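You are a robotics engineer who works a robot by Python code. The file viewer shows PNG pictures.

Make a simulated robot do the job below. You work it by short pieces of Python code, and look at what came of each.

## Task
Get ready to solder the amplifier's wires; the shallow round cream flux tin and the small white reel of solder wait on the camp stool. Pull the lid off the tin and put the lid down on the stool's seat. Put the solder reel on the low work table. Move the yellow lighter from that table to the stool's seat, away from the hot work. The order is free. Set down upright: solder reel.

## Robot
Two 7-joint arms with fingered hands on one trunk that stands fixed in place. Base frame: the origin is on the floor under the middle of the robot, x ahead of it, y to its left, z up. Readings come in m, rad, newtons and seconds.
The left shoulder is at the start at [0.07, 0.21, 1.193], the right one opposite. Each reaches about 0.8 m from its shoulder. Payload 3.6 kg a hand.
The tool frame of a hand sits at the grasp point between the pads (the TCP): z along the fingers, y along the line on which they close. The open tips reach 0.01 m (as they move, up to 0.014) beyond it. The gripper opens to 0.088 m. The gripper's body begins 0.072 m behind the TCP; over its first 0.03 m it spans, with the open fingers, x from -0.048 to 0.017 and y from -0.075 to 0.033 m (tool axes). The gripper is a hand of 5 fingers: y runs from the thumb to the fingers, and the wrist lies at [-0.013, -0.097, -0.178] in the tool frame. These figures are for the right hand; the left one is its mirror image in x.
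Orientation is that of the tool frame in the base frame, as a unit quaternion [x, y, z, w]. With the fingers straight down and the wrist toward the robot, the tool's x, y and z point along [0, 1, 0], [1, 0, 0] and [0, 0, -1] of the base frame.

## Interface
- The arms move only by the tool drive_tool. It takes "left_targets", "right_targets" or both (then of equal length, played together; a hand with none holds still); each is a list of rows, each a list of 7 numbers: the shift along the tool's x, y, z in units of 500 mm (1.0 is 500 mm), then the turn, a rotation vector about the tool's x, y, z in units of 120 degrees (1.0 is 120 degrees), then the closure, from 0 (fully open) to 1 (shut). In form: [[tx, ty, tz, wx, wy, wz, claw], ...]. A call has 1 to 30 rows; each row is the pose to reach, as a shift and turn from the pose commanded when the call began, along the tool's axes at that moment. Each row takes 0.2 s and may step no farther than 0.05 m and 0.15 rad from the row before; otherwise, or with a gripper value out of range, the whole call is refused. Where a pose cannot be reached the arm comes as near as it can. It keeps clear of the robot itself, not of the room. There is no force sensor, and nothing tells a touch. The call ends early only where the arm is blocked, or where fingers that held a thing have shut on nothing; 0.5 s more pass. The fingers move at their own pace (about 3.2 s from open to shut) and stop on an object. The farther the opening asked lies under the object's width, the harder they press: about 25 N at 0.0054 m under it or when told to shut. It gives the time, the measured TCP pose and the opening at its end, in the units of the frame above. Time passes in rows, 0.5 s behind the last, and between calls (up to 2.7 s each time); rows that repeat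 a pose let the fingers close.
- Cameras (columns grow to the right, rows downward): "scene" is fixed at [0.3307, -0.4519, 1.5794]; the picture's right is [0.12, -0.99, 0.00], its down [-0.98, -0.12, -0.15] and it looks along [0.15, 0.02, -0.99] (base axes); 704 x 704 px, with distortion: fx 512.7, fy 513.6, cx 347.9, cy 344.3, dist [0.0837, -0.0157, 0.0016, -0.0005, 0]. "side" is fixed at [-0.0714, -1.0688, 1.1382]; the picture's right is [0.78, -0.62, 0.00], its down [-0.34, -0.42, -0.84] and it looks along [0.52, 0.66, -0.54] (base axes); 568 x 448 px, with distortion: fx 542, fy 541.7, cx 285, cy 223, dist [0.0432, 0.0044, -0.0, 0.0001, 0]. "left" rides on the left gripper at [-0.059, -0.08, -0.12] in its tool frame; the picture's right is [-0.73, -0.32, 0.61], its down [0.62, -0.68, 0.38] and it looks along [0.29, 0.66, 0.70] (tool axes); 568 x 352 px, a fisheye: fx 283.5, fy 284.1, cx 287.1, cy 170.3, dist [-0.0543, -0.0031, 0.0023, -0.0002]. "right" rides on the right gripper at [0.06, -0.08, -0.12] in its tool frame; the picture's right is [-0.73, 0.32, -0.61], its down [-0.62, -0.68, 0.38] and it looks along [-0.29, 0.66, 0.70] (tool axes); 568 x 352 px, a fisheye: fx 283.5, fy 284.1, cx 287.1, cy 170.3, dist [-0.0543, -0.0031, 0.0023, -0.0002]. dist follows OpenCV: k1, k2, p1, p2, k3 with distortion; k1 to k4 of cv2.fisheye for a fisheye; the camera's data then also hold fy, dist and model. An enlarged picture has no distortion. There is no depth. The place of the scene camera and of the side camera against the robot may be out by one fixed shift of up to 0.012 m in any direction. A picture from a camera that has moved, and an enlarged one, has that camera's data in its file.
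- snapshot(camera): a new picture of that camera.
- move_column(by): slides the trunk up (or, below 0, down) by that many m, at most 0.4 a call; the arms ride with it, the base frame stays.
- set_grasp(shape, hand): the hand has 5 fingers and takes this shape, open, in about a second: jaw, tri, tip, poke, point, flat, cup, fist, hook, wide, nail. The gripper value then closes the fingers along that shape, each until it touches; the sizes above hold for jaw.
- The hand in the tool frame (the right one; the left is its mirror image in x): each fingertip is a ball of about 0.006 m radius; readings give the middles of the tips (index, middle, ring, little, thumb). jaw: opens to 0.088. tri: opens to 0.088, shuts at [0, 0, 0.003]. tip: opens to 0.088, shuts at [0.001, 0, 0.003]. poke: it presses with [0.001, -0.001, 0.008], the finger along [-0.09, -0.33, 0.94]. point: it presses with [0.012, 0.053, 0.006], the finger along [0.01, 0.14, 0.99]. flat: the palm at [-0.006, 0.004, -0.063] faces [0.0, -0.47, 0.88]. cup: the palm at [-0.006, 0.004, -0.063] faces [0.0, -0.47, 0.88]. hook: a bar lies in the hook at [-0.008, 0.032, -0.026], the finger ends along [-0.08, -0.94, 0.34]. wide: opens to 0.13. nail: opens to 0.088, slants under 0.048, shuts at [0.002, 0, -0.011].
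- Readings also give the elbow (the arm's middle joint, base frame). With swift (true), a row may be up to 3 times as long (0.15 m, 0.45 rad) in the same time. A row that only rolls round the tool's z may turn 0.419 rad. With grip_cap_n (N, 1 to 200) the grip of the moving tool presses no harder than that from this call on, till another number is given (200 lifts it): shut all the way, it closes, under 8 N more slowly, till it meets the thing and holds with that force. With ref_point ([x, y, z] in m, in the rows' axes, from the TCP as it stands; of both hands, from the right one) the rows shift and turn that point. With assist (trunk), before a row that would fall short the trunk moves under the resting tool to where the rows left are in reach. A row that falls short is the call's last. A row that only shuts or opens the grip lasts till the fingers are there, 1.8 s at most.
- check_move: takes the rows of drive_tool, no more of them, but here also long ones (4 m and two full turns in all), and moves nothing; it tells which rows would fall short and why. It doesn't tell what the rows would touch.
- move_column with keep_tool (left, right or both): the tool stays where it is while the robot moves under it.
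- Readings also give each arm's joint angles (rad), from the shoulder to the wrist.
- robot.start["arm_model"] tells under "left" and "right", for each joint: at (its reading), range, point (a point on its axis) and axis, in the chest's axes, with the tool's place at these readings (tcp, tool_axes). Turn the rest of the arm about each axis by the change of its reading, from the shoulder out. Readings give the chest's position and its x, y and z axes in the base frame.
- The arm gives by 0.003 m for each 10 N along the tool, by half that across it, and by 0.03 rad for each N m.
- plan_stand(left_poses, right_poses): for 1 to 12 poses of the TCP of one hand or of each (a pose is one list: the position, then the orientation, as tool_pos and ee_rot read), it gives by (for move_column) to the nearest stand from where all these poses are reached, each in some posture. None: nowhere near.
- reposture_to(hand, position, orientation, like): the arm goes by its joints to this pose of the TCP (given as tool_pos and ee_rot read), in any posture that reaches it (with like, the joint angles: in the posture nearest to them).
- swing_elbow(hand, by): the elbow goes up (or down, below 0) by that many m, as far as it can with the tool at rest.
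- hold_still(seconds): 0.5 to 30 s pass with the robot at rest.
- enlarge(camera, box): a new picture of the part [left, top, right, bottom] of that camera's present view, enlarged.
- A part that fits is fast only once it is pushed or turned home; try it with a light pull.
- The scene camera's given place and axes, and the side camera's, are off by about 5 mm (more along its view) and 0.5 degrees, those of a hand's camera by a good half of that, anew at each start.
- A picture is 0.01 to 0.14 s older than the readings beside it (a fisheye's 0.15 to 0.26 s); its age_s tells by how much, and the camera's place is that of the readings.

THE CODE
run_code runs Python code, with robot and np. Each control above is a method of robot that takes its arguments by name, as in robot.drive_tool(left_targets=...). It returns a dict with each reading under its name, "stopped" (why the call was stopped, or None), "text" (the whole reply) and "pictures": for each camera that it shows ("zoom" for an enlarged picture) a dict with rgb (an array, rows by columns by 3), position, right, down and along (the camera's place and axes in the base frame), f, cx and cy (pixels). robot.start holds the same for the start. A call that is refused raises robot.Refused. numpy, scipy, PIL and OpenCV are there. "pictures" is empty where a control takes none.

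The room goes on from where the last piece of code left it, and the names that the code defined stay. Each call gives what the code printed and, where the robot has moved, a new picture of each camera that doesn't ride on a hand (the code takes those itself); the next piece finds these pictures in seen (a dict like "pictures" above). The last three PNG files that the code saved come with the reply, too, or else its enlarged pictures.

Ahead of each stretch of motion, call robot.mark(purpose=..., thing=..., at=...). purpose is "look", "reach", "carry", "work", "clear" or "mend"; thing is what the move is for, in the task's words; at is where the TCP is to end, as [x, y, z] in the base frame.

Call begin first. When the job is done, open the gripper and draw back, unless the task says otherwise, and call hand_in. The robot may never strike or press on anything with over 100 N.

Request:
begin()

```text
The code runs in /workdir/runs/start0.
clock: 0.0
left_tool_pos: [0.3419, -0.0584, 0.7791]
left_ee_rot: [0.707, 0.708, 0.0, 0.0]
left_opening: 0.0879
left_shape: jaw
left_fingertips: [[-0.0054, 0.0486, 0.0024], [0.0097, 0.0502, 0.0028], [0.0228, 0.05, -0.0005], [0.0361, 0.0473, -0.0162], [-0.0003, -0.0501, 0.001]]
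left_joint angles: [-0.168, -0.115, -0.822, 1.934, -0.637, -1.403, 0.707]
left_elbow: [0.0372, 0.1552, 0.8912]
right_tool_pos: [0.3235, -0.4114, 0.7824]
right_ee_rot: [0.707, 0.707, 0.0, 0.0]
right_opening: 0.0878
right_shape: jaw
right_fingertips: [[0.0045, 0.0492, 0.002], [-0.0089, 0.0495, 0.0029], [-0.023, 0.0498, 0.0006], [-0.0356, 0.0482, -0.0169], [0.0001, -0.0509, 0.0005]]
right_joint angles: [-0.852, 0.897, 0.367, 2.091, 0.695, -0.696, 0.305]
right_elbow: [-0.0514, -0.4586, 1.0522]
trunk travel left (down, up): [-0.728, 0.212]
chest position: [0.0014, -0.002, 1.1923]
chest axes: [[1.0, 0.0, -0.0006], [0.0, 1.0, 0.0018], [0.0006, -0.0018, 1.0]]
at 0 s; pictures: scene, side
```

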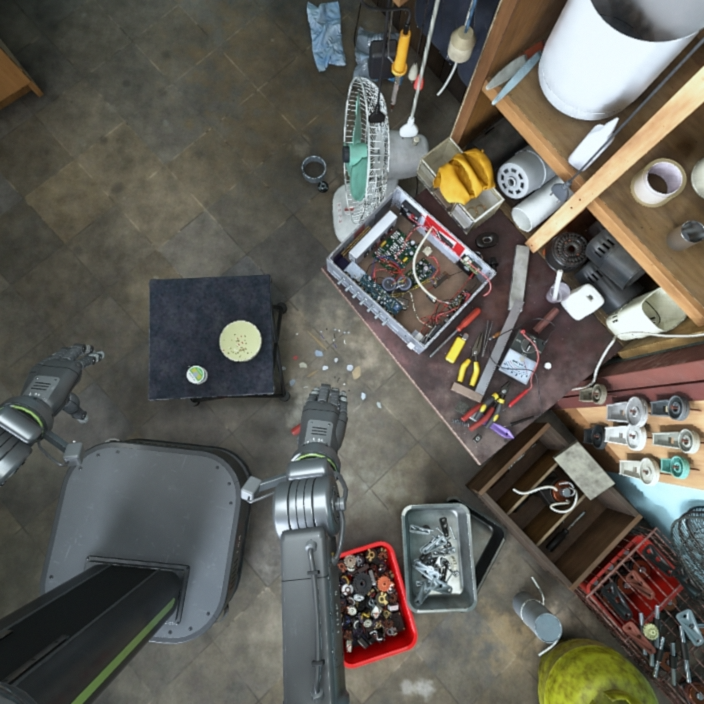

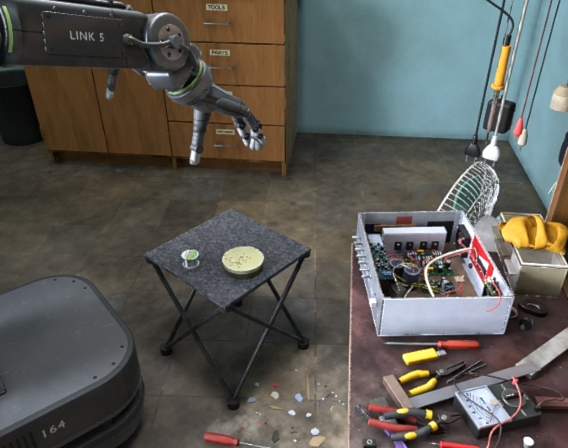

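```python
from PIL import Image
import cv2
print(robot.start.keys())
print(robot.start['arm_model'])
def save(p,name):
    Image.fromarray(p['rgb']).save(name)
r=robot.enlarge(camera='scene',box=[140,260,300,420]); zs1=r['pictures']['zoom']; save(zs1,'a.png')
print({k:v for k,v in zs1.items() if k!='rgb'}, zs1['rgb'].shape)
r=robot.enlarge(camera='side',box=[165,215,285,305]); zd1=r['pictures']['zoom']; save(zd1,'b.png')
print({k:v for k,v in zd1.items() if k!='rgb'}, zd1['rgb'].shape)
r=robot.enlarge(camera='scene',box=[400,280,580,460]); zs2=r['pictures']['zoom']; save(zs2,'c.png')
```

```text
dict_keys(['stopped', 'text', 'clock', 'left_tool_pos', 'left_ee_rot', 'left_opening', 'left_shape', 'left_fingertips', 'left_joint angles', 'left_elbow', 'right_tool_pos', 'right_ee_rot', 'right_opening', 'right_shape', 'right_fingertips', 'right_joint angles', 'right_elbow', 'trunk travel left (down, up)', 'chest position', 'chest axes', 'pictures', 'arm_model'])
{'left': {'at': [-0.16808, -0.11606, -0.8224, 1.93348, -0.63687, -1.40342, 0.70599], 'range': [[-1.15192, 2.96706], [-0.40143, 2.56563], [-2.56563, 2.56563], [0.03491, 2.51327], [-2.86234, 2.86234], [-1.41372, 1.41372], [-3.00197, 3.00197]], 'point': [[0.0693, 0.1444, -0.0001], [0.0693, 0.2124, -0.0002], [0.0541, 0.2016, -0.0903], [0.0385, 0.1552, -0.3014], [0.1062, 0.0849, -0.2985], [0.2447, -0.0416, -0.235], [0.2778, -0.0417, -0.2789]], 'axis': [[0.0, -1.0, 0.0018], [0.986, -0.0003, -0.1668], [0.1656, 0.1175, 0.9792], [-0.7094, -0.6755, 0.201], [-0.6993, 0.639, -0.3206], [-0.518, -0.7619, -0.3888], [-0.6023, 0.002, 0.7983]], 'slides': [False, False, False, False, False, False, False], 'tcp': [0.3416, -0.0547, -0.4127], 'tool_axes': [[0.0, 1.0, -0.0026], [1.0, 0.0, 0.0006], [0.0006, -0.0026, -1.0]]}, 'right': {'at':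 [-0.85172, 0.8964, 0.36687, 2.09108, 0.69551, -0.69639, 0.30578], 'range': [[-1.15192, 2.96706], [-0.40143, 2.56563], [-2.56563, 2.56563], [0.03491, 2.51327], [-2.86234, 2.86234], [-1.41372, 1.41372], [-3.00197, 3.00197]], 'point': [[0.0693, -0.1403, 0.0004], [0.0693, -0.2082, 0.0005], [0.0261, -0.2801, -0.0372], [-0.0507, -0.4546, -0.1403], [0.0379, -0.4595, -0.181], [0.2261, -0.4212, -0.2294], [0.2592, -0.4213, -0.2733]], 'axis': [[0.0, -1.0, 0.0018], [-0.659, 0.0013, 0.7521], [-0.4696, -0.7818, -0.4102], [0.3119, -0.5816, 0.7513], [0.9501, 0.1935, -0.2447], [0.2415, -0.9528, 0.1841], [0.6022, -0.0016, -0.7984]], 'slides': [False, False, False, False, False, False, False], 'tcp': [0.323, -0.409, -0.4072], 'tool_axes': [[-0.0011, 1.0, -0.0029], [1.0, 0.0011, 0.0004], [0.0004, -0.0029, -1.0]]}}
{'position': array([ 0.3307, -0.4519,  1.5794]), 'right': array([ 0.1227, -0.9924,  0.    ]), 'down': array([-0.9808, -0.1212, -0.153 ]), 'along': array([ 0.1518,  0.0188, -0.9882]), 'f': 2265.8, 'cx': 910.8, 'cy': 371.2, 'age_s': 0.047} (704, 704, 3)
{'position': array([-0.0714, -1.0688,  1.1382]), 'right': array([ 0.7825, -0.6226,  0.    ]), 'down': array([-0.3362, -0.4226, -0.8417]), 'along': array([ 0.524 ,  0.6586, -0.54  ]), 'f': 2570.5, 'cx': 567.9, 'cy': 47.8, 'age_s': 0.102} (447, 568, 3)
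at 0 s; pictures: a.png, b.png, c.png
```

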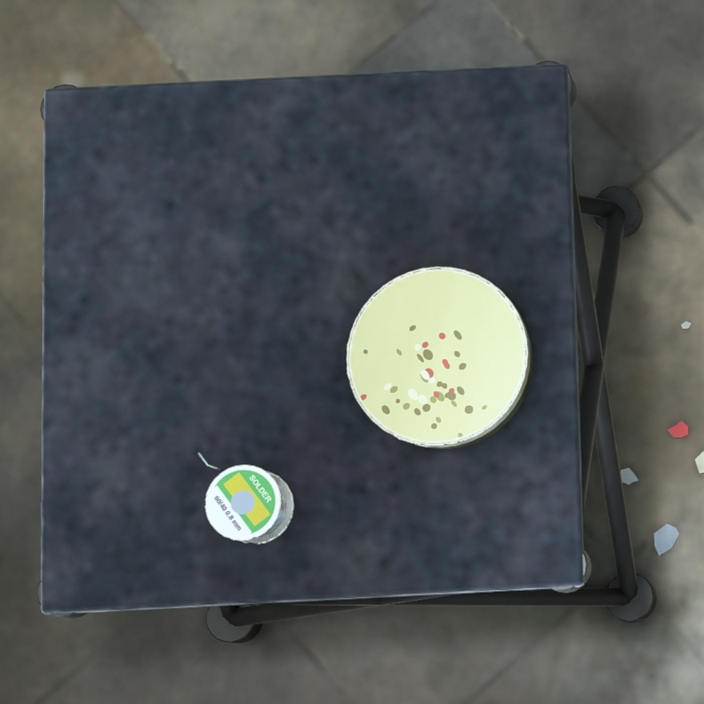

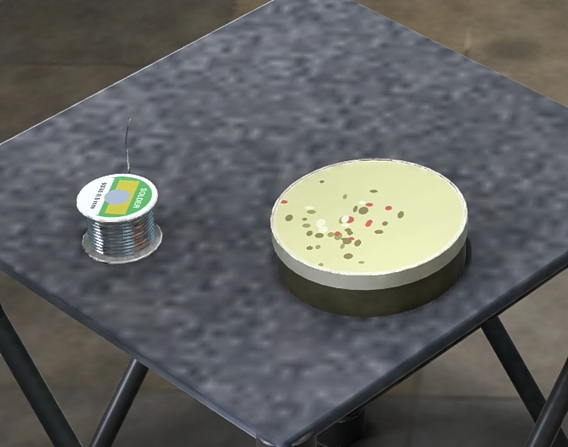

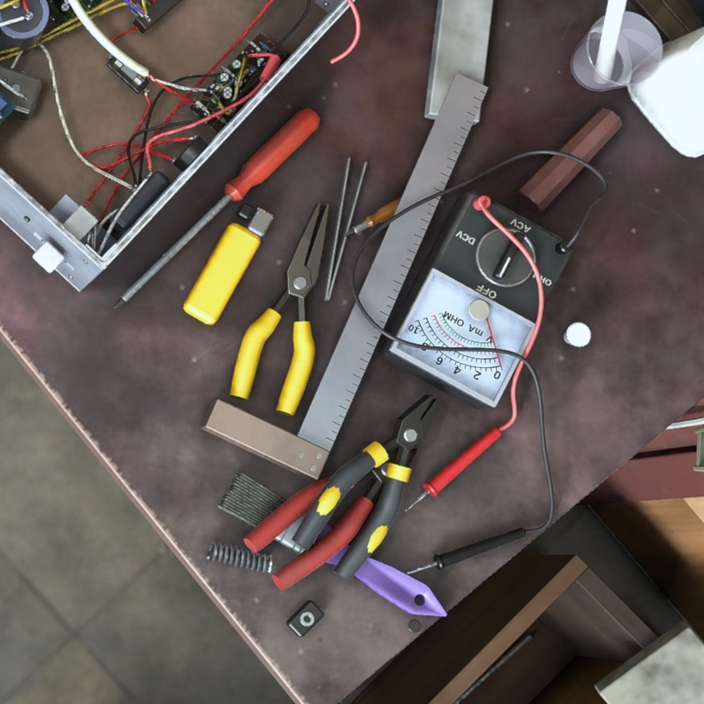

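```python
r=robot.enlarge(camera='side',box=[340,290,500,416]); zd2=r['pictures']['zoom']; save(zd2,'a.png')
r=robot.enlarge(camera='side',box=[130,190,330,348]); zd3=r['pictures']['zoom']; save(zd3,'b.png')
r=robot.enlarge(camera='scene',box=[310,160,630,480]); zs3=r['pictures']['zoom']; save(zs3,'c.png')
def ray(p,u,v):
    d=p['along']+p['right']*(u-p['cx'])/p['f']+p['down']*(v-p['cy'])/p.get('fy',p['f'])
    return np.array(p['position']),d/np.linalg.norm(d)
def tri(*obs):
    A=np.zeros((3,3));b=np.zeros(3);rs=[]
    for p,u,v in obs:
        o,d=ray(p,u,v);M=np.eye(3)-np.outer(d,d);A+=M;b+=M@o;rs.append((o,M))
    x=np.linalg.solve(A,b)
    return x.round(4),[round(float(np.linalg.norm(M@(x-o))),4) for o,M in rs]
def onz(p,u,v,z):
    o,d=ray(p,u,v);return (o+d*(z-o[2])/d[2]).round(4)
def proj(p,X):
    d=np.array(X)-p['position'];return np.array([p['cx']+p['f']*(d@p['right'])/(d@p['along']),p['cy']+p['f']*(d@p['down'])/(d@p['along'])])
print('reel top',tri((zs1,243.5,502),(zd1,118,197)))
print('tin top',tri((zs1,437,356),(zd1,369,216)))
print('tin spot',tri((zs1,363,397),(zd1,284,202)))
print('tin spot',tri((zs1,442,336),(zd1,388.5,208)))
```

```text
reel top (array([ 0.4085, -0.0839,  0.361 ]), [0.0066, 0.0066])
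tin top (array([ 0.5008, -0.1751,  0.3588]), [0.0073, 0.0073])
tin spot (array([ 0.4734, -0.1386,  0.3594]), [0.0071, 0.0071])
tin spot (array([ 0.5121, -0.1763,  0.3593]), [0.0073, 0.0073])
at 0 s; pictures: a.png, b.png, c.png
```

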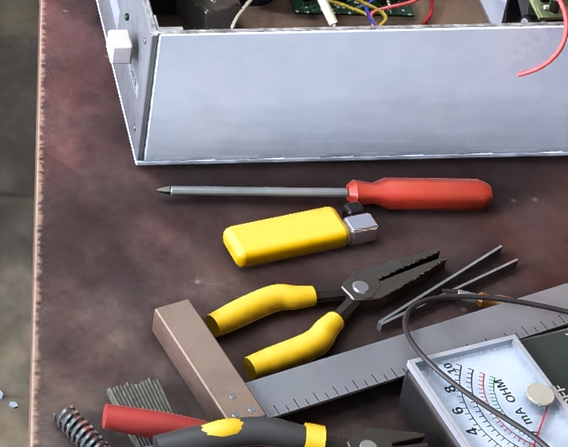

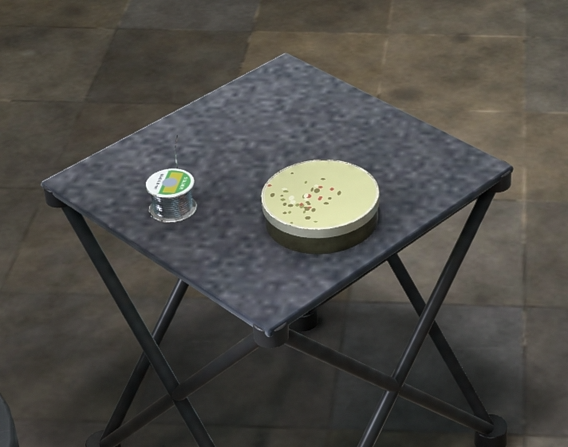

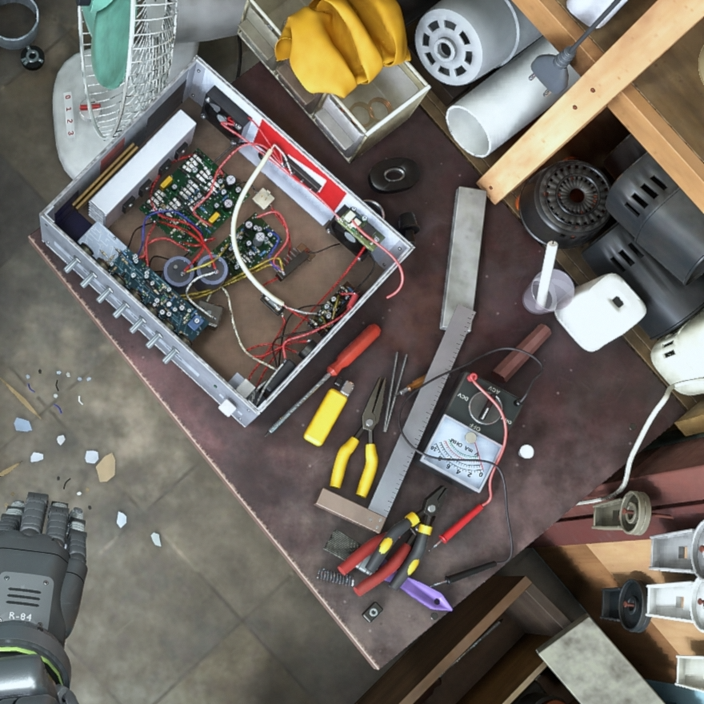

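```python
L0=robot.snapshot(camera='left')['pictures']['left']; R0=robot.snapshot(camera='right')['pictures']['right']
print({k:v for k,v in L0.items() if k!='rgb'})
print({k:v for k,v in R0.items() if k!='rgb'})
im=np.vstack([L0['rgb'],R0['rgb']]); Image.fromarray(im).resize((1136,1408),Image.LANCZOS).save('a.png')
r=robot.enlarge(camera='side',box=[170,90,280,176]); zd4=r['pictures']['zoom']; save(zd4,'b.png')
r=robot.enlarge(camera='scene',box=[20,320,140,440]); zs4=r['pictures']['zoom']; save(zs4,'c.png')
```

```text
{'position': array([ 0.2622, -0.1172,  0.8979]), 'right': array([-0.3229, -0.7253, -0.608 ]), 'down': array([-0.6812,  0.6241, -0.3828]), 'along': array([ 0.6571,  0.2906, -0.6955]), 'f': 283.5, 'cx': 287.1, 'cy': 170.3, 'fy': 284.1, 'dist': array([-0.0543, -0.0031,  0.0023, -0.0002]), 'model': 'fisheye', 'age_s': 0.222}
{'position': array([ 0.2445, -0.3523,  0.903 ]), 'right': array([ 0.3237, -0.7254,  0.6075]), 'down': array([-0.6793, -0.6251, -0.3845]), 'along': array([ 0.6585, -0.2882, -0.6952]), 'f': 283.5, 'cx': 287.1, 'cy': 170.3, 'fy': 284.1, 'dist': array([-0.0543, -0.0031,  0.0023, -0.0002]), 'model': 'fisheye', 'age_s': 0.229}
at 0 s; pictures: a.png, b.png, c.png
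```

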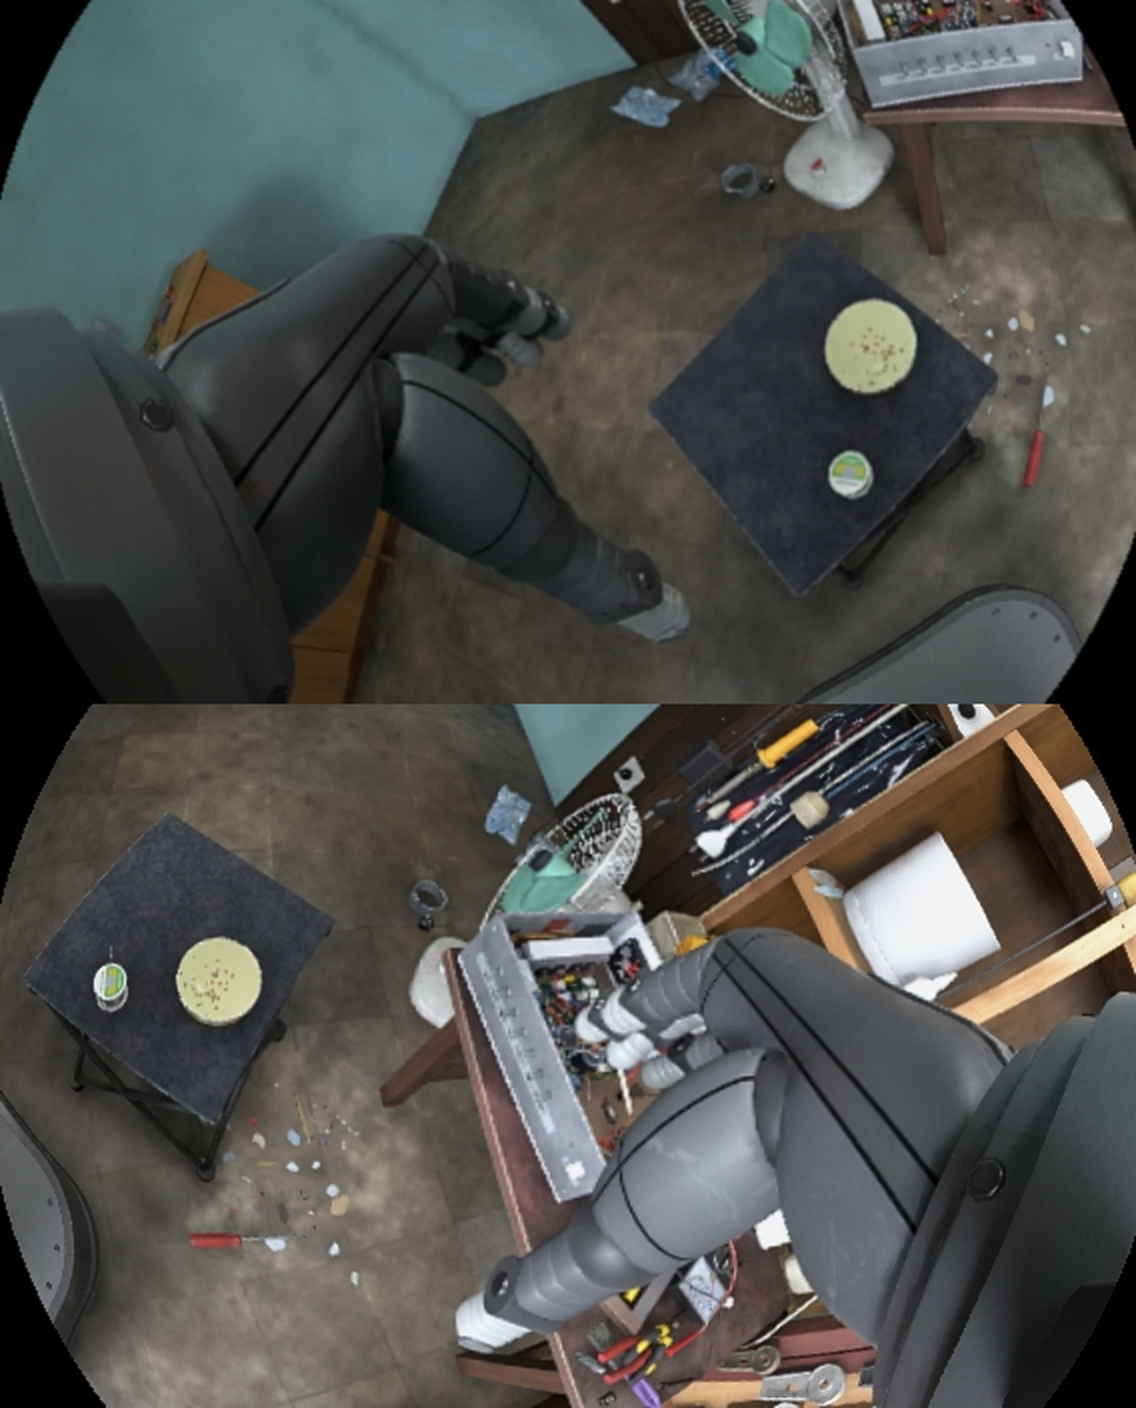

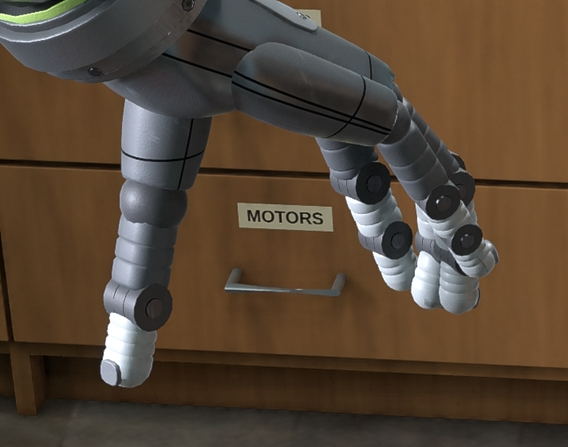

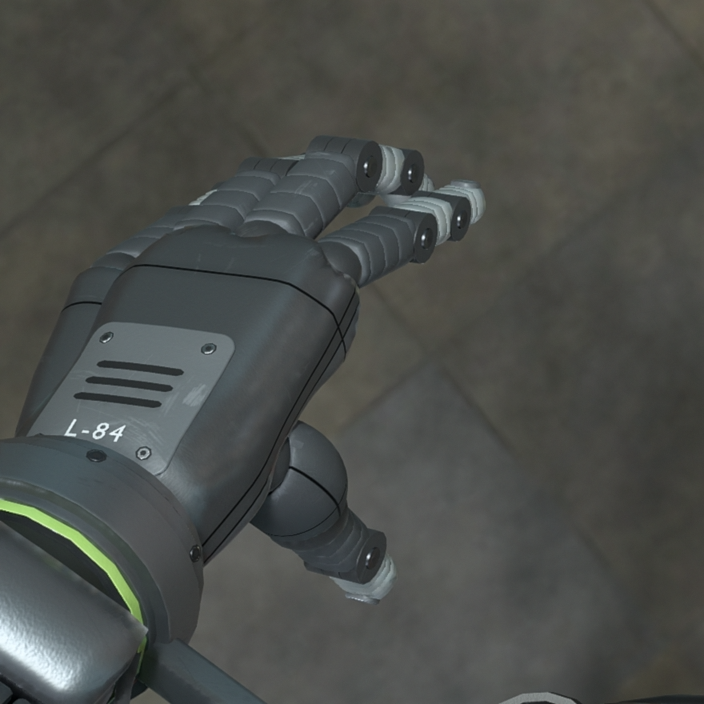

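```python
r=robot.enlarge(camera='left',box=[315,105,515,305]); zl1=r['pictures']['zoom']; save(zl1,'a.png')
print({k:v for k,v in zl1.items() if k!='rgb'}, zl1['rgb'].shape)
r=robot.enlarge(camera='right',box=[5,45,185,225]); zr1=r['pictures']['zoom']; save(zr1,'b.png')
print({k:v for k,v in zr1.items() if k!='rgb'}, zr1['rgb'].shape)
r=robot.enlarge(camera='side',box=[210,235,274,285]); zd5=r['pictures']['zoom']; save(zd5,'c.png')
```

```text
{'position': array([ 0.2622, -0.1172,  0.8979]), 'right': array([-0.3229, -0.7253, -0.608 ]), 'down': array([-0.6812,  0.6241, -0.3828]), 'along': array([ 0.6571,  0.2906, -0.6955]), 'f': 472.2, 'cx': -47.1, 'cy': 179.9, 'age_s': 0.222} (568, 568, 3)
{'position': array([ 0.2445, -0.3523,  0.903 ]), 'right': array([ 0.3237, -0.7254,  0.6075]), 'down': array([-0.6793, -0.6251, -0.3845]), 'along': array([ 0.6585, -0.2882, -0.6952]), 'f': 226.9, 'cx': 486.4, 'cy': 486.4, 'age_s': 0.229} (568, 568, 3)
at 0 s; pictures: a.png, b.png, c.png
```

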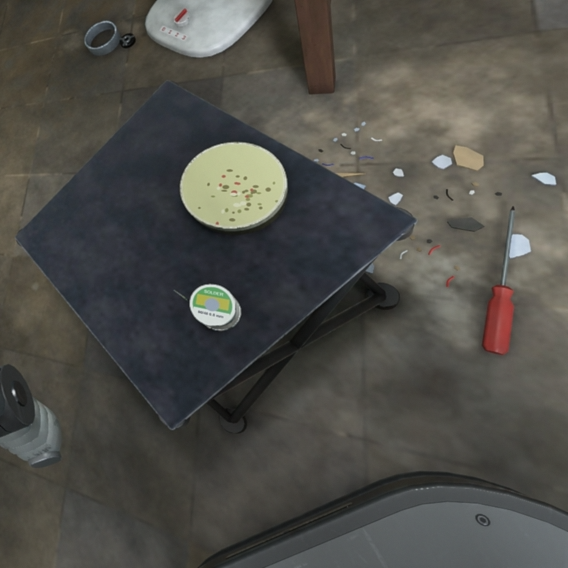

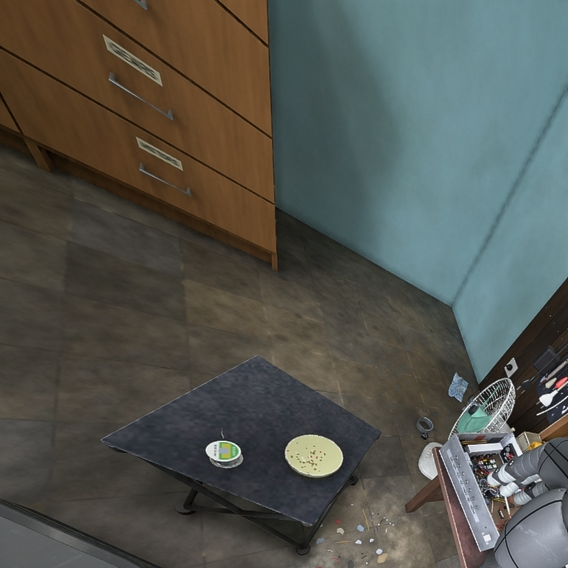

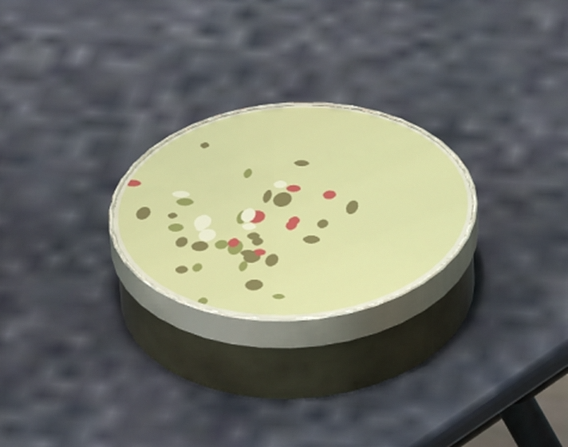

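```python
r=robot.enlarge(camera='left',box=[375,140,490,255]); zl2=r['pictures']['zoom']; save(zl2,'a.png')
print({k:v for k,v in zl2.items() if k!='rgb'}, zl2['rgb'].shape)
r=robot.enlarge(camera='right',box=[40,105,140,175]); zr2=r['pictures']['zoom']; save(zr2,'b.png')
print({k:v for k,v in zr2.items() if k!='rgb'}, zr2['rgb'].shape)
r=robot.enlarge(camera='side',box=[165,232,215,272]); zd6=r['pictures']['zoom']; save(zd6,'c.png')
```

```text
{'position': array([ 0.2622, -0.1172,  0.8979]), 'right': array([-0.3229, -0.7253, -0.608 ]), 'down': array([-0.6812,  0.6241, -0.3828]), 'along': array([ 0.6571,  0.2906, -0.6955]), 'f': 895.1, 'cx': -289.9, 'cy': 166.2, 'age_s': 0.222} (568, 568, 3)
{'position': array([ 0.2445, -0.3523,  0.903 ]), 'right': array([ 0.3237, -0.7254,  0.6075]), 'down': array([-0.6793, -0.6251, -0.3845]), 'along': array([ 0.6585, -0.2882, -0.6952]), 'f': 740.9, 'cx': 999.0, 'cy': 406.4, 'age_s': 0.229} (568, 568, 3)
at 0 s; pictures: a.png, b.png, c.png
```

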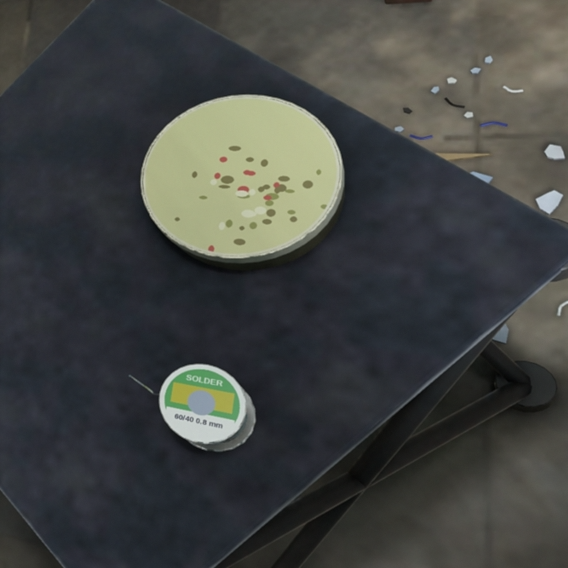

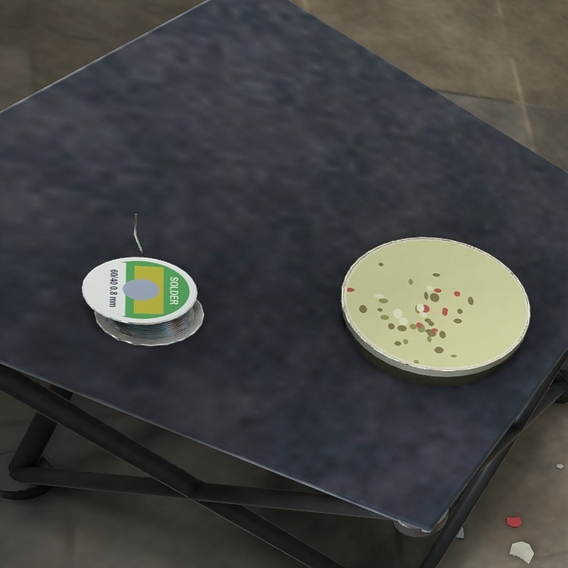

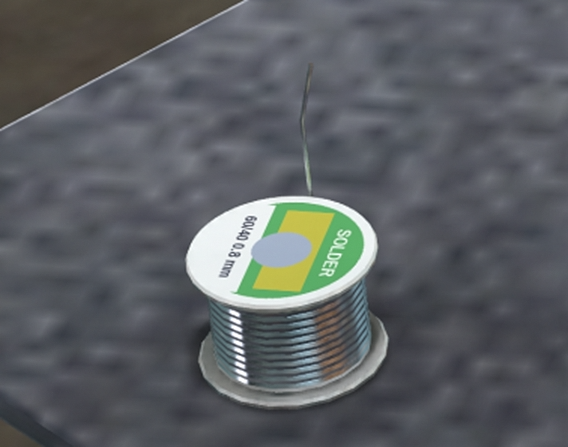

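```python
r=robot.enlarge(camera='scene',box=[270,310,390,450]); zs5=r['pictures']['zoom']; save(zs5,'a.png')
r=robot.enlarge(camera='side',box=[195,350,345,448]); zd7=r['pictures']['zoom']; save(zd7,'b.png')
r=robot.enlarge(camera='right',box=[240,200,400,352]); zr3=r['pictures']['zoom']; save(zr3,'c.png')
```

```text
at 0 s; pictures: a.png, b.png, c.png
```

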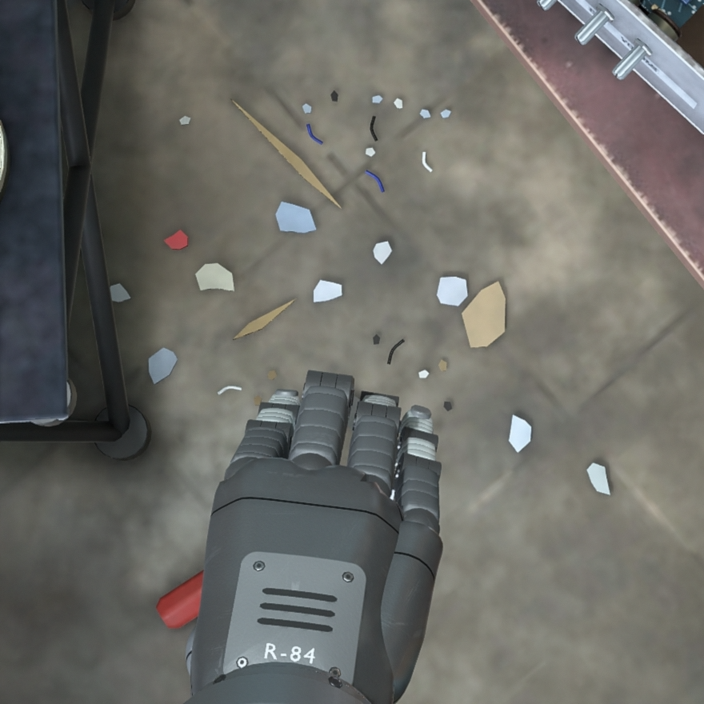

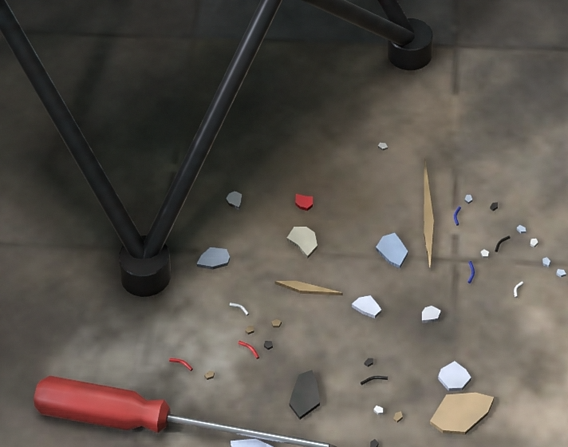

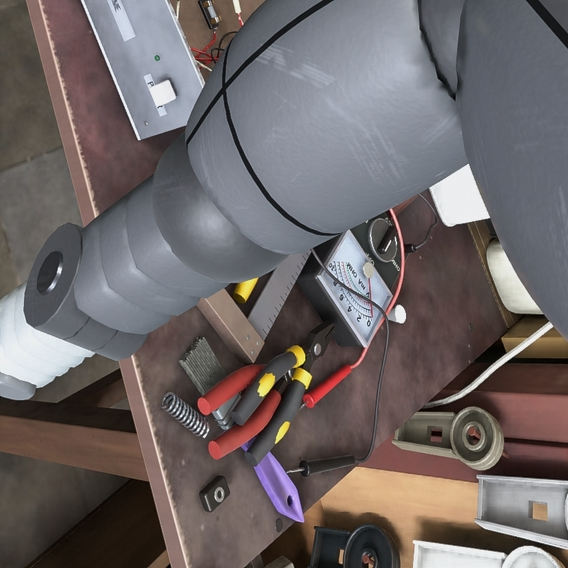

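```python
r=robot.enlarge(camera='right',box=[90,190,190,295]); zr4=r['pictures']['zoom']; save(zr4,'a.png')
r=robot.enlarge(camera='side',box=[345,360,465,448]); zd8=r['pictures']['zoom']; save(zd8,'b.png')
r=robot.enlarge(camera='scene',box=[420,300,500,380]); zs6=r['pictures']['zoom']; save(zs6,'c.png')
```

```text
at 0 s; pictures: a.png, b.png, c.png
```

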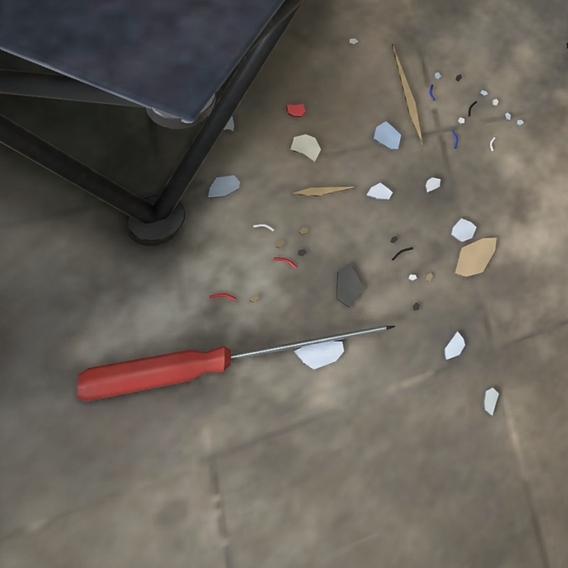

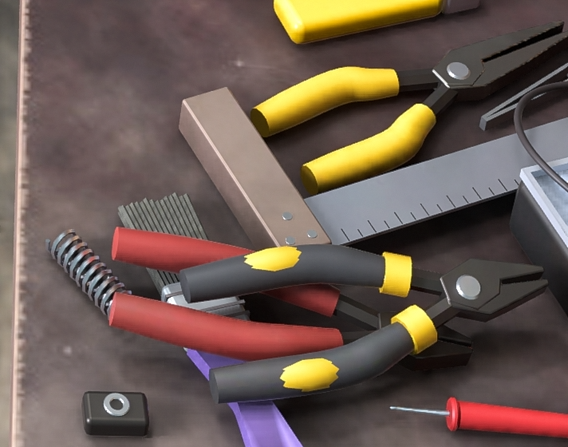

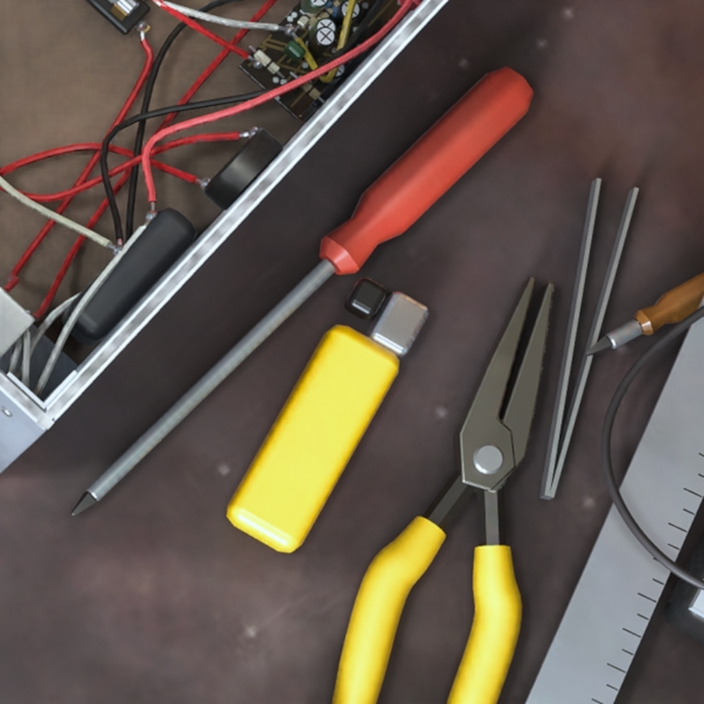

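```python
from scipy.spatial.transform import Rotation as Rot
from scipy.optimize import least_squares
for n in ['zs1','zs2','zs3','zs4','zs5','zs6']: globals()[n]['cam']='scene'
for n in ['zd1','zd2','zd3','zd4','zd5','zd6','zd7','zd8']: globals()[n]['cam']='side'
for n in ['zl1','zl2']: globals()[n]['cam']='left'
for n in ['zr1','zr2','zr3','zr4']: globals()[n]['cam']='right'
S=robot.start
def tipw(S,h,i): return np.array(S[h+'_tool_pos'])+Rot.from_quat(S[h+'_ee_rot']).apply(S[h+'_fingertips'][i])
PTS={
'reel':[(zs1,243.5,502),(zd6,281,249),(zl2,201,402),(zr2,141,290)],
'tinA':[(zs1,363,397),(zd5,134,183),(zl2,211,248),(zr2,351,290)],
'tinB':[(zs1,442,336),(zd5,329,195),(zl2,223,159.5),(zr2,457,293.5)],
'tinC':[(zs1,469,409.5),(zd5,254,285),(zl2,307.5,184),(zr2,439,350)],
'wire':[(zs1,198,453),(zd6,311,63),(zl2,129,375.5),(zr2,136,213)],
'f_red':[(zs5,176.5,239.5),(zd7,304,200.5),(zr4,296,109.5)],
'f_w1':[(zs5,370,152),(zd7,485,253),(zr4,461,120.5),(zl2,468.5,115)],
'f_w2':[(zs5,398.5,103),(zd7,534,242),(zr4,495,102),(zl2,451.5,80.5)],
'f_w3':[(zs5,423.5,374),(zd7,378,409.5),(zr4,412.5,277),(zl1,471.5,192.5)],
'f_w4':[(zs5,452,290.5),(zd7,454.5,375),(zr4,463.5,229.5),(zl1,442,161.5)],
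'f_w5':[(zs5,520.5,432),(zr4,455,345.5),(zl1,544,178)],
'nut':[(zs2,307.5,618.5),(zd8,116,404),(zr3,219.5,494)],
'pl2':[(zs2,411,436),(zd8,467.5,287),(zr3,317,349)],
'pl1':[(zs6,488,459),(zd8,457.5,70)],
'probe':[(zs2,406,510),(zd8,390,407)],
'sq':[(zs2,218,401),(zd8,226,88)],
'sdtip':[(zs6,72,515),(zd2,158,190)],
'led':[(zs2,27,220.5),(zd2,127,16.5),(zr3,157,58)],
'hole':[(zs2,419.5,600),(zr3,289.5,501)],
'rthumb':[(zd4,128,364)],
'lthumb':[(zs4,374,580)],
'lindex':[(zs4,465,201)],
'rindex':[(zd4,397,273)],
}
KNOWN={'rthumb':(tipw(S,'right',4),0.003),'lthumb':(tipw(S,'left',4),0.003),'lindex':(tipw(S,'left',0),0.003),'rindex':(tipw(S,'right',0),0.003)}
CAMS=['scene','side','left','right']
SIG={'scene':(0.008,0.009),'side':(0.008,0.009),'left':(0.003,0.006),'right':(0.003,0.006)}
COR={c:np.zeros(6) for c in CAMS}
def corr(p,c=None):
    c=COR[p['cam']] if c is None else c
    M=np.array([p['right'],p['down'],p['along']]).T
    M2=M@Rot.from_rotvec(c[3:]).as_matrix()
    q=dict(p);q['position']=np.array(p['position'])+M@c[:3];q['right'],q['down'],q['along']=M2.T
    return q
def bundle(verbose=True):
    names=list(PTS)
    x0=np.concatenate([np.zeros(24)]+[KNOWN[n][0] if n in KNOWN else tri(*PTS[n])[0] for n in names])
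    def res(x,show=False):
        out=[]
        for i,c in enumerate(CAMS):
            out+=list(x[6*i:6*i+3]/SIG[c][0])+list(x[6*i+3:6*i+6]/SIG[c][1])
        for j,n in enumerate(names):
            X=x[24+3*j:27+3*j];es=[]
            for p,u,v in PTS[n]:
                i=CAMS.index(p['cam']);q=corr(p,x[6*i:6*i+6])
                e=proj(q,X)-[u,v];es.append(e.round(1).tolist())
                out+=list(e/np.hypot(0.8,p['f']*p.get('sig',0.0004)))
            if n in KNOWN: out+=list((X-KNOWN[n][0])/KNOWN[n][1])
            if n.startswith('f_'): out.append((X[2]-0.002)/0.002)
            if show: print(n,X.round(4),es)
        return np.array(out)
    s=least_squares(res,x0,x_scale=0.01)
    for i,c in enumerate(CAMS): COR[c]=s.x[6*i:6*i+6]
    if verbose:
        res(s.x,True);print({c:COR[c].round(4) for c in CAMS},s.cost)
        C=np.linalg.inv(s.jac.T@s.jac);sd=np.sqrt(np.diag(C));print('sd',{n:sd[24+3*j:27+3*j].round(4).tolist() for j,n in enumerate(names) if n in('reel','pl1')})
    return {n:s.x[24+3*j:27+3*j] for j,n in enumerate(names)}
P=bundle()
print(KNOWN)
```

```text
reel [ 0.4023 -0.0918  0.3692] [[-0.8, 0.6], [-0.1, 0.7], [0.3, 0.2], [0.4, -0.5]]
tinA [ 0.467  -0.1473  0.3682] [[0.7, -0.0], [0.6, 0.0], [0.1, 0.0], [-0.4, -0.3]]
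tinB [ 0.5053 -0.1844  0.3682] [[-0.0, 0.1], [0.6, -0.3], [-0.1, -0.1], [-0.2, 0.3]]
tinC [ 0.4669 -0.2051  0.3683] [[0.0, 0.3], [0.4, -0.1], [-0.1, -0.0], [-0.1, 0.1]]
wire [ 0.4237 -0.0729  0.3989] [[-0.1, -0.1], [-0.6, -0.6], [-0.2, -0.1], [0.0, 0.4]]
f_red [ 0.5123 -0.2793  0.0021] [[0.5, 0.3], [0.1, 0.0], [-0.2, -0.3]]
f_w1 [ 0.5811 -0.3909  0.0019] [[0.2, -0.2], [-0.3, -0.0], [0.2, 0.0], [0.0, 0.1]]
f_w2 [ 0.6135 -0.4048  0.002 ] [[0.2, 0.4], [-0.1, -0.1], [0.2, 0.1], [-0.2, 0.0]]
f_w3 [ 0.4482 -0.4401  0.0018] [[-0.1, -0.1], [0.4, -0.1], [-0.3, 0.0], [0.2, -0.2]]
f_w4 [ 0.5014 -0.4514  0.0029] [[-0.0, -0.4], [-0.2, 0.2], [0.0, 0.2], [-0.2, 0.0]]
f_w5 [ 0.4202 -0.503   0.0015] [[-0.4, -0.3], [0.0, -0.0], [0.3, -0.1]]
nut [ 0.3324 -0.7491  0.4395] [[-0.2, 0.5], [0.4, -0.1], [-0.1, -0.1]]
pl2 [ 0.4404 -0.7949  0.4545] [[-0.6, -0.2], [0.2, 0.1], [0.2, 0.3]]
pl1 [ 0.522  -0.7294  0.4399] [[-0.2, 0.2], [0.2, -0.0]]
probe [ 0.3997 -0.8008  0.4362] [[-0.3, 0.3], [0.3, -0.1]]
sq [ 0.4482 -0.6876  0.4453] [[0.3, -0.3], [-0.3, 0.0]]
sdtip [ 0.4957 -0.6254  0.4368] [[1.2, -1.1], [-1.0, 0.2]]
led [ 0.5306 -0.5646  0.4906] [[0.2, -0.7], [-0.5, 0.1], [0.1, 0.3]]
hole [ 0.3501 -0.8121  0.4367] [[0.1, 0.6], [0.0, -0.3]]
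rthumb [ 0.2732 -0.4119  0.7813] [[-0.0, -0.0]]
lthumb [ 0.2907 -0.0595  0.7778] [[-0.0, -0.1]]
lindex [ 0.3919 -0.0637  0.7768] [[-0.0, 0.1]]
rindex [ 0.3709 -0.4059  0.78  ] [[0.1, -0.0]]
{'scene': array([ 0.0019,  0.0014, -0.0102, -0.0002,  0.008 ,  0.0033]), 'side': array([-0.0017, -0.0008,  0.0049, -0.0003, -0.0056, -0.0006]), 'left': array([-0.0009, -0.0006, -0.0013, -0.0016,  0.0017, -0.004 ]), 'right': array([-0.0007, -0.0001,  0.0022, -0.0005, -0.0015,  0.0044])} 7.8759045340021965
sd {'reel': [0.0021, 0.0021, 0.0018], 'pl1': [0.0026, 0.0028, 0.0021]}
{'rthumb': (array([ 0.2726, -0.4113,  0.7819]), 0.003), 'lthumb': (array([ 0.29180047, -0.05877081,  0.7781    ]), 0.003), 'lindex': (array([ 0.39050758, -0.0637313 ,  0.7767    ]), 0.003), 'rindex': (array([ 0.3727, -0.4069,  0.7804]), 0.003)}
at 0 s; pictures: none, as the robot has not moved
```

```python
from PIL import ImageDraw
def T(*obs): return tri(*[(corr(p),u,v) for p,u,v in obs])
def Z(p,u,v,z): return onz(corr(p),u,v,z)
print('corners')
print(T((zs1,46,90),(zd3,286,53),(zl1,16,237),(zr1,256,356)))
print(T((zs1,566,66),(zd3,514,168),(zl1,167,81),(zr1,381,433)))
print(T((zs1,583,584),(zd3,268,333),(zl1,415,219),(zr1,312,525)))
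print(T((zs1,42,612),(zd3,42,184),(zl1,172,428),(zr1,102,440)))
def circ(pts):
    pts=np.array(pts)[:,:2];A=np.c_[2*pts,np.ones(len(pts))];s=np.linalg.lstsq(A,(pts**2).sum(1),rcond=None)[0]
    return s[:2].round(4),round(np.sqrt(s[2]+s[:2]@s[:2]),4)
print('tin top',circ([Z(zs1,*uv,0.368) for uv in [(346.5,357),(438,266),(528,355),(437,446)]]))
print('tin top',circ([Z(zd5,*uv,0.368) for uv in [(109,218),(295,102),(478,203),(290,321)]]))
print('reel top',circ([Z(zd6,*uv,0.3692) for uv in [(186,258),(285,196),(378,245),(277,309)]]))
def drawc(p,circles,name,sc=2):
    im=Image.fromarray(p['rgb']);im=im.resize((im.width*sc,im.height*sc),Image.LANCZOS);d=ImageDraw.Draw(im);q=corr(p)
    for c,r,z,col in circles:
        for a in np.linspace(0,2*np.pi,90):
            u,v=(proj(q,[c[0]+r*np.cos(a),c[1]+r*np.sin(a),z])+0.5)*sc
            d.ellipse([u-1,v-1,u+1,v+1],fill=col)
    im.save(name)
tc=(0.4943,-0.1833)
drawc(zd5,[(tc,0.048,0.368,'red'),(tc,0.048,0.359,'blue'),(tc,0.0468,0.341,'cyan')],'a.png')
drawc(zd6,[((0.4023,-0.0918),0.02,0.369,'red'),((0.4023,-0.0918),0.02,0.341,'cyan')],'b.png')
for uv in [(226,516),(294,553),(399,362),(335,324),(430,310),(365,280),(72,515),(327,267),(340,255),(520,82),(432,522),(370,570),(532,279),(460,440)]: print(uv,Z(zs6,*uv,0.440))
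```

```text
corners
(array([0.6217, 0.0658, 0.3392]), [0.0011, 0.0008, 0.001, 0.0025])
(array([ 0.6731, -0.2251,  0.3373]), [0.0008, 0.001, 0.0011, 0.0022])
(array([ 0.3817, -0.2751,  0.3386]), [0.0005, 0.001, 0.0012, 0.0011])
(array([0.332 , 0.0161, 0.3378]), [0.0008, 0.0003, 0.0006, 0.0002])
tin top (array([ 0.4944, -0.1834]), np.float64(0.0495))
tin top (array([ 0.4944, -0.1832]), np.float64(0.0494))
reel top (array([ 0.4021, -0.0927]), np.float64(0.0206))
(226, 516) [ 0.4993 -0.6639  0.44  ]
(294, 553) [ 0.4919 -0.682   0.44  ]
(399, 362) [ 0.5445 -0.7046  0.44  ]
(335, 324) [ 0.5524 -0.6873  0.44  ]
(430, 310) [ 0.559  -0.7114  0.44  ]
(365, 280) [ 0.5648 -0.6941  0.44  ]
(72, 515) [ 0.4949 -0.6246  0.44  ]
(327, 267) [ 0.567 -0.684  0.44 ]
(340, 255) [ 0.5706 -0.6871  0.44  ]
(520, 82) [ 0.6218 -0.7297  0.44  ]
(432, 522) [ 0.5041 -0.7165  0.44  ]
(370, 570) [ 0.4899 -0.7017  0.44  ]
(532, 279) [ 0.5702 -0.737   0.44  ]
(460, 440) [ 0.5261 -0.7219  0.44  ]
at 0 s; pictures: a.png, b.png
```

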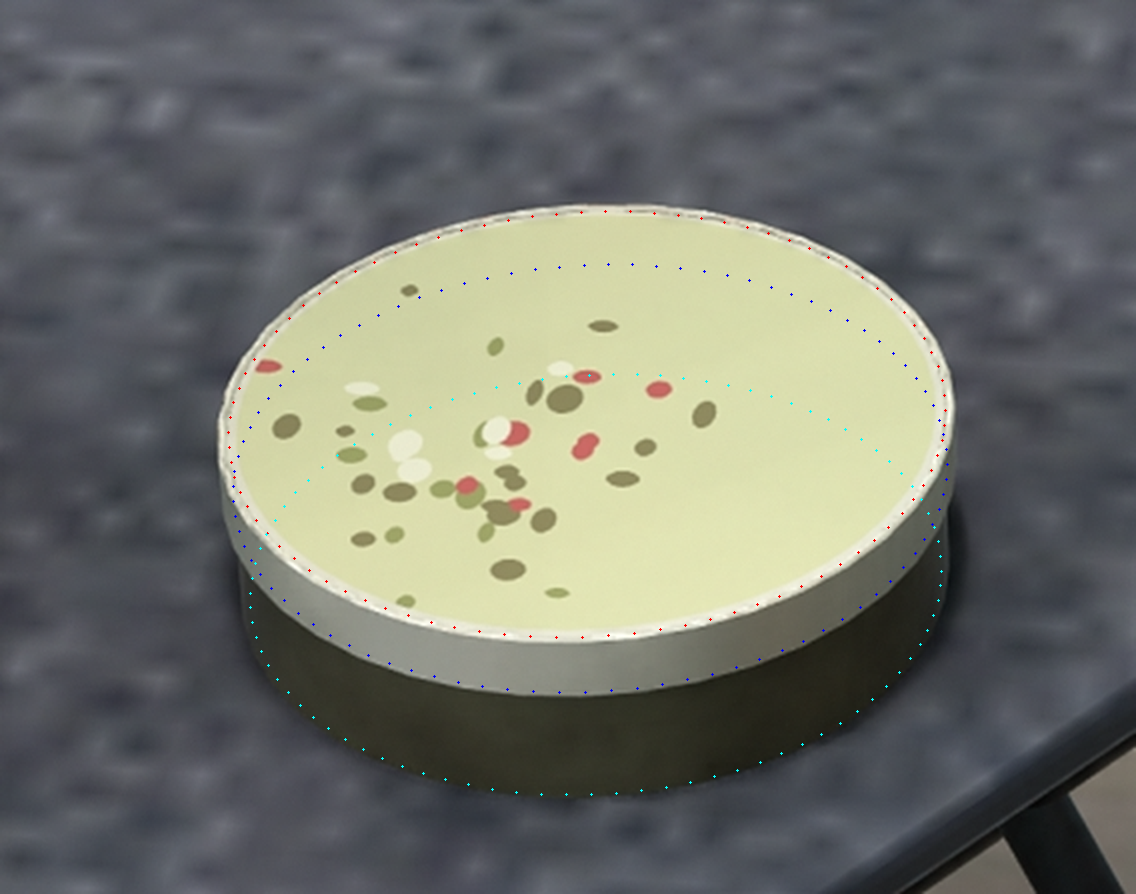

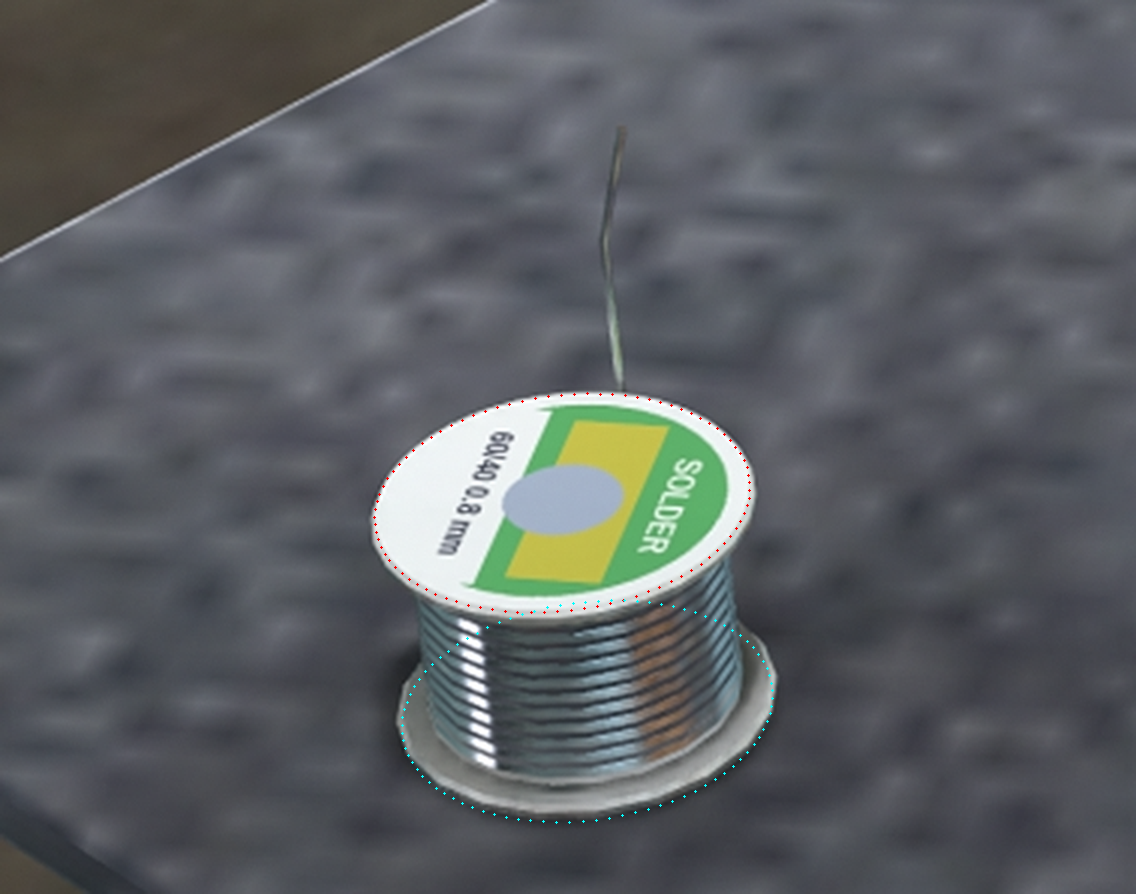

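```python
print('amp top corner',T((zs2,104,262),(zd2,158,31)))
print('amp bot corner',T((zs2,83,293),(zd2,137,164)))
print('spot',T((zs6,250,632),(zd8,239,63)))
print('tweezer end',T((zs6,547,498),(zd8,483,124)))
print('hood corner',T((zs6,428,309),(zd2,378,224)))
def E(cam,box,name):
    p=robot.enlarge(camera=cam,box=box)['pictures']['zoom'];p['cam']=cam;save(p,name);return p
zd9=E('side',[392,330,462,385],'a.png')
zs7=E('scene',[225,375,385,535],'b.png')
zd10=E('side',[110,0,330,175],'c.png')
```

```text
amp top corner (array([ 0.5071, -0.6047,  0.5204]), [0.0001, 0.0001])
amp bot corner (array([ 0.5017, -0.6063,  0.4363]), [0.0001, 0.0001])
spot (array([ 0.4716, -0.6745,  0.4303]), [0.0001, 0.0001])
tweezer end (array([ 0.5149, -0.7471,  0.4331]), [0.0, 0.0])
hood corner (array([ 0.5589, -0.7106,  0.4417]), [0.0001, 0.0001])
at 0 s; pictures: a.png, b.png, c.png
```

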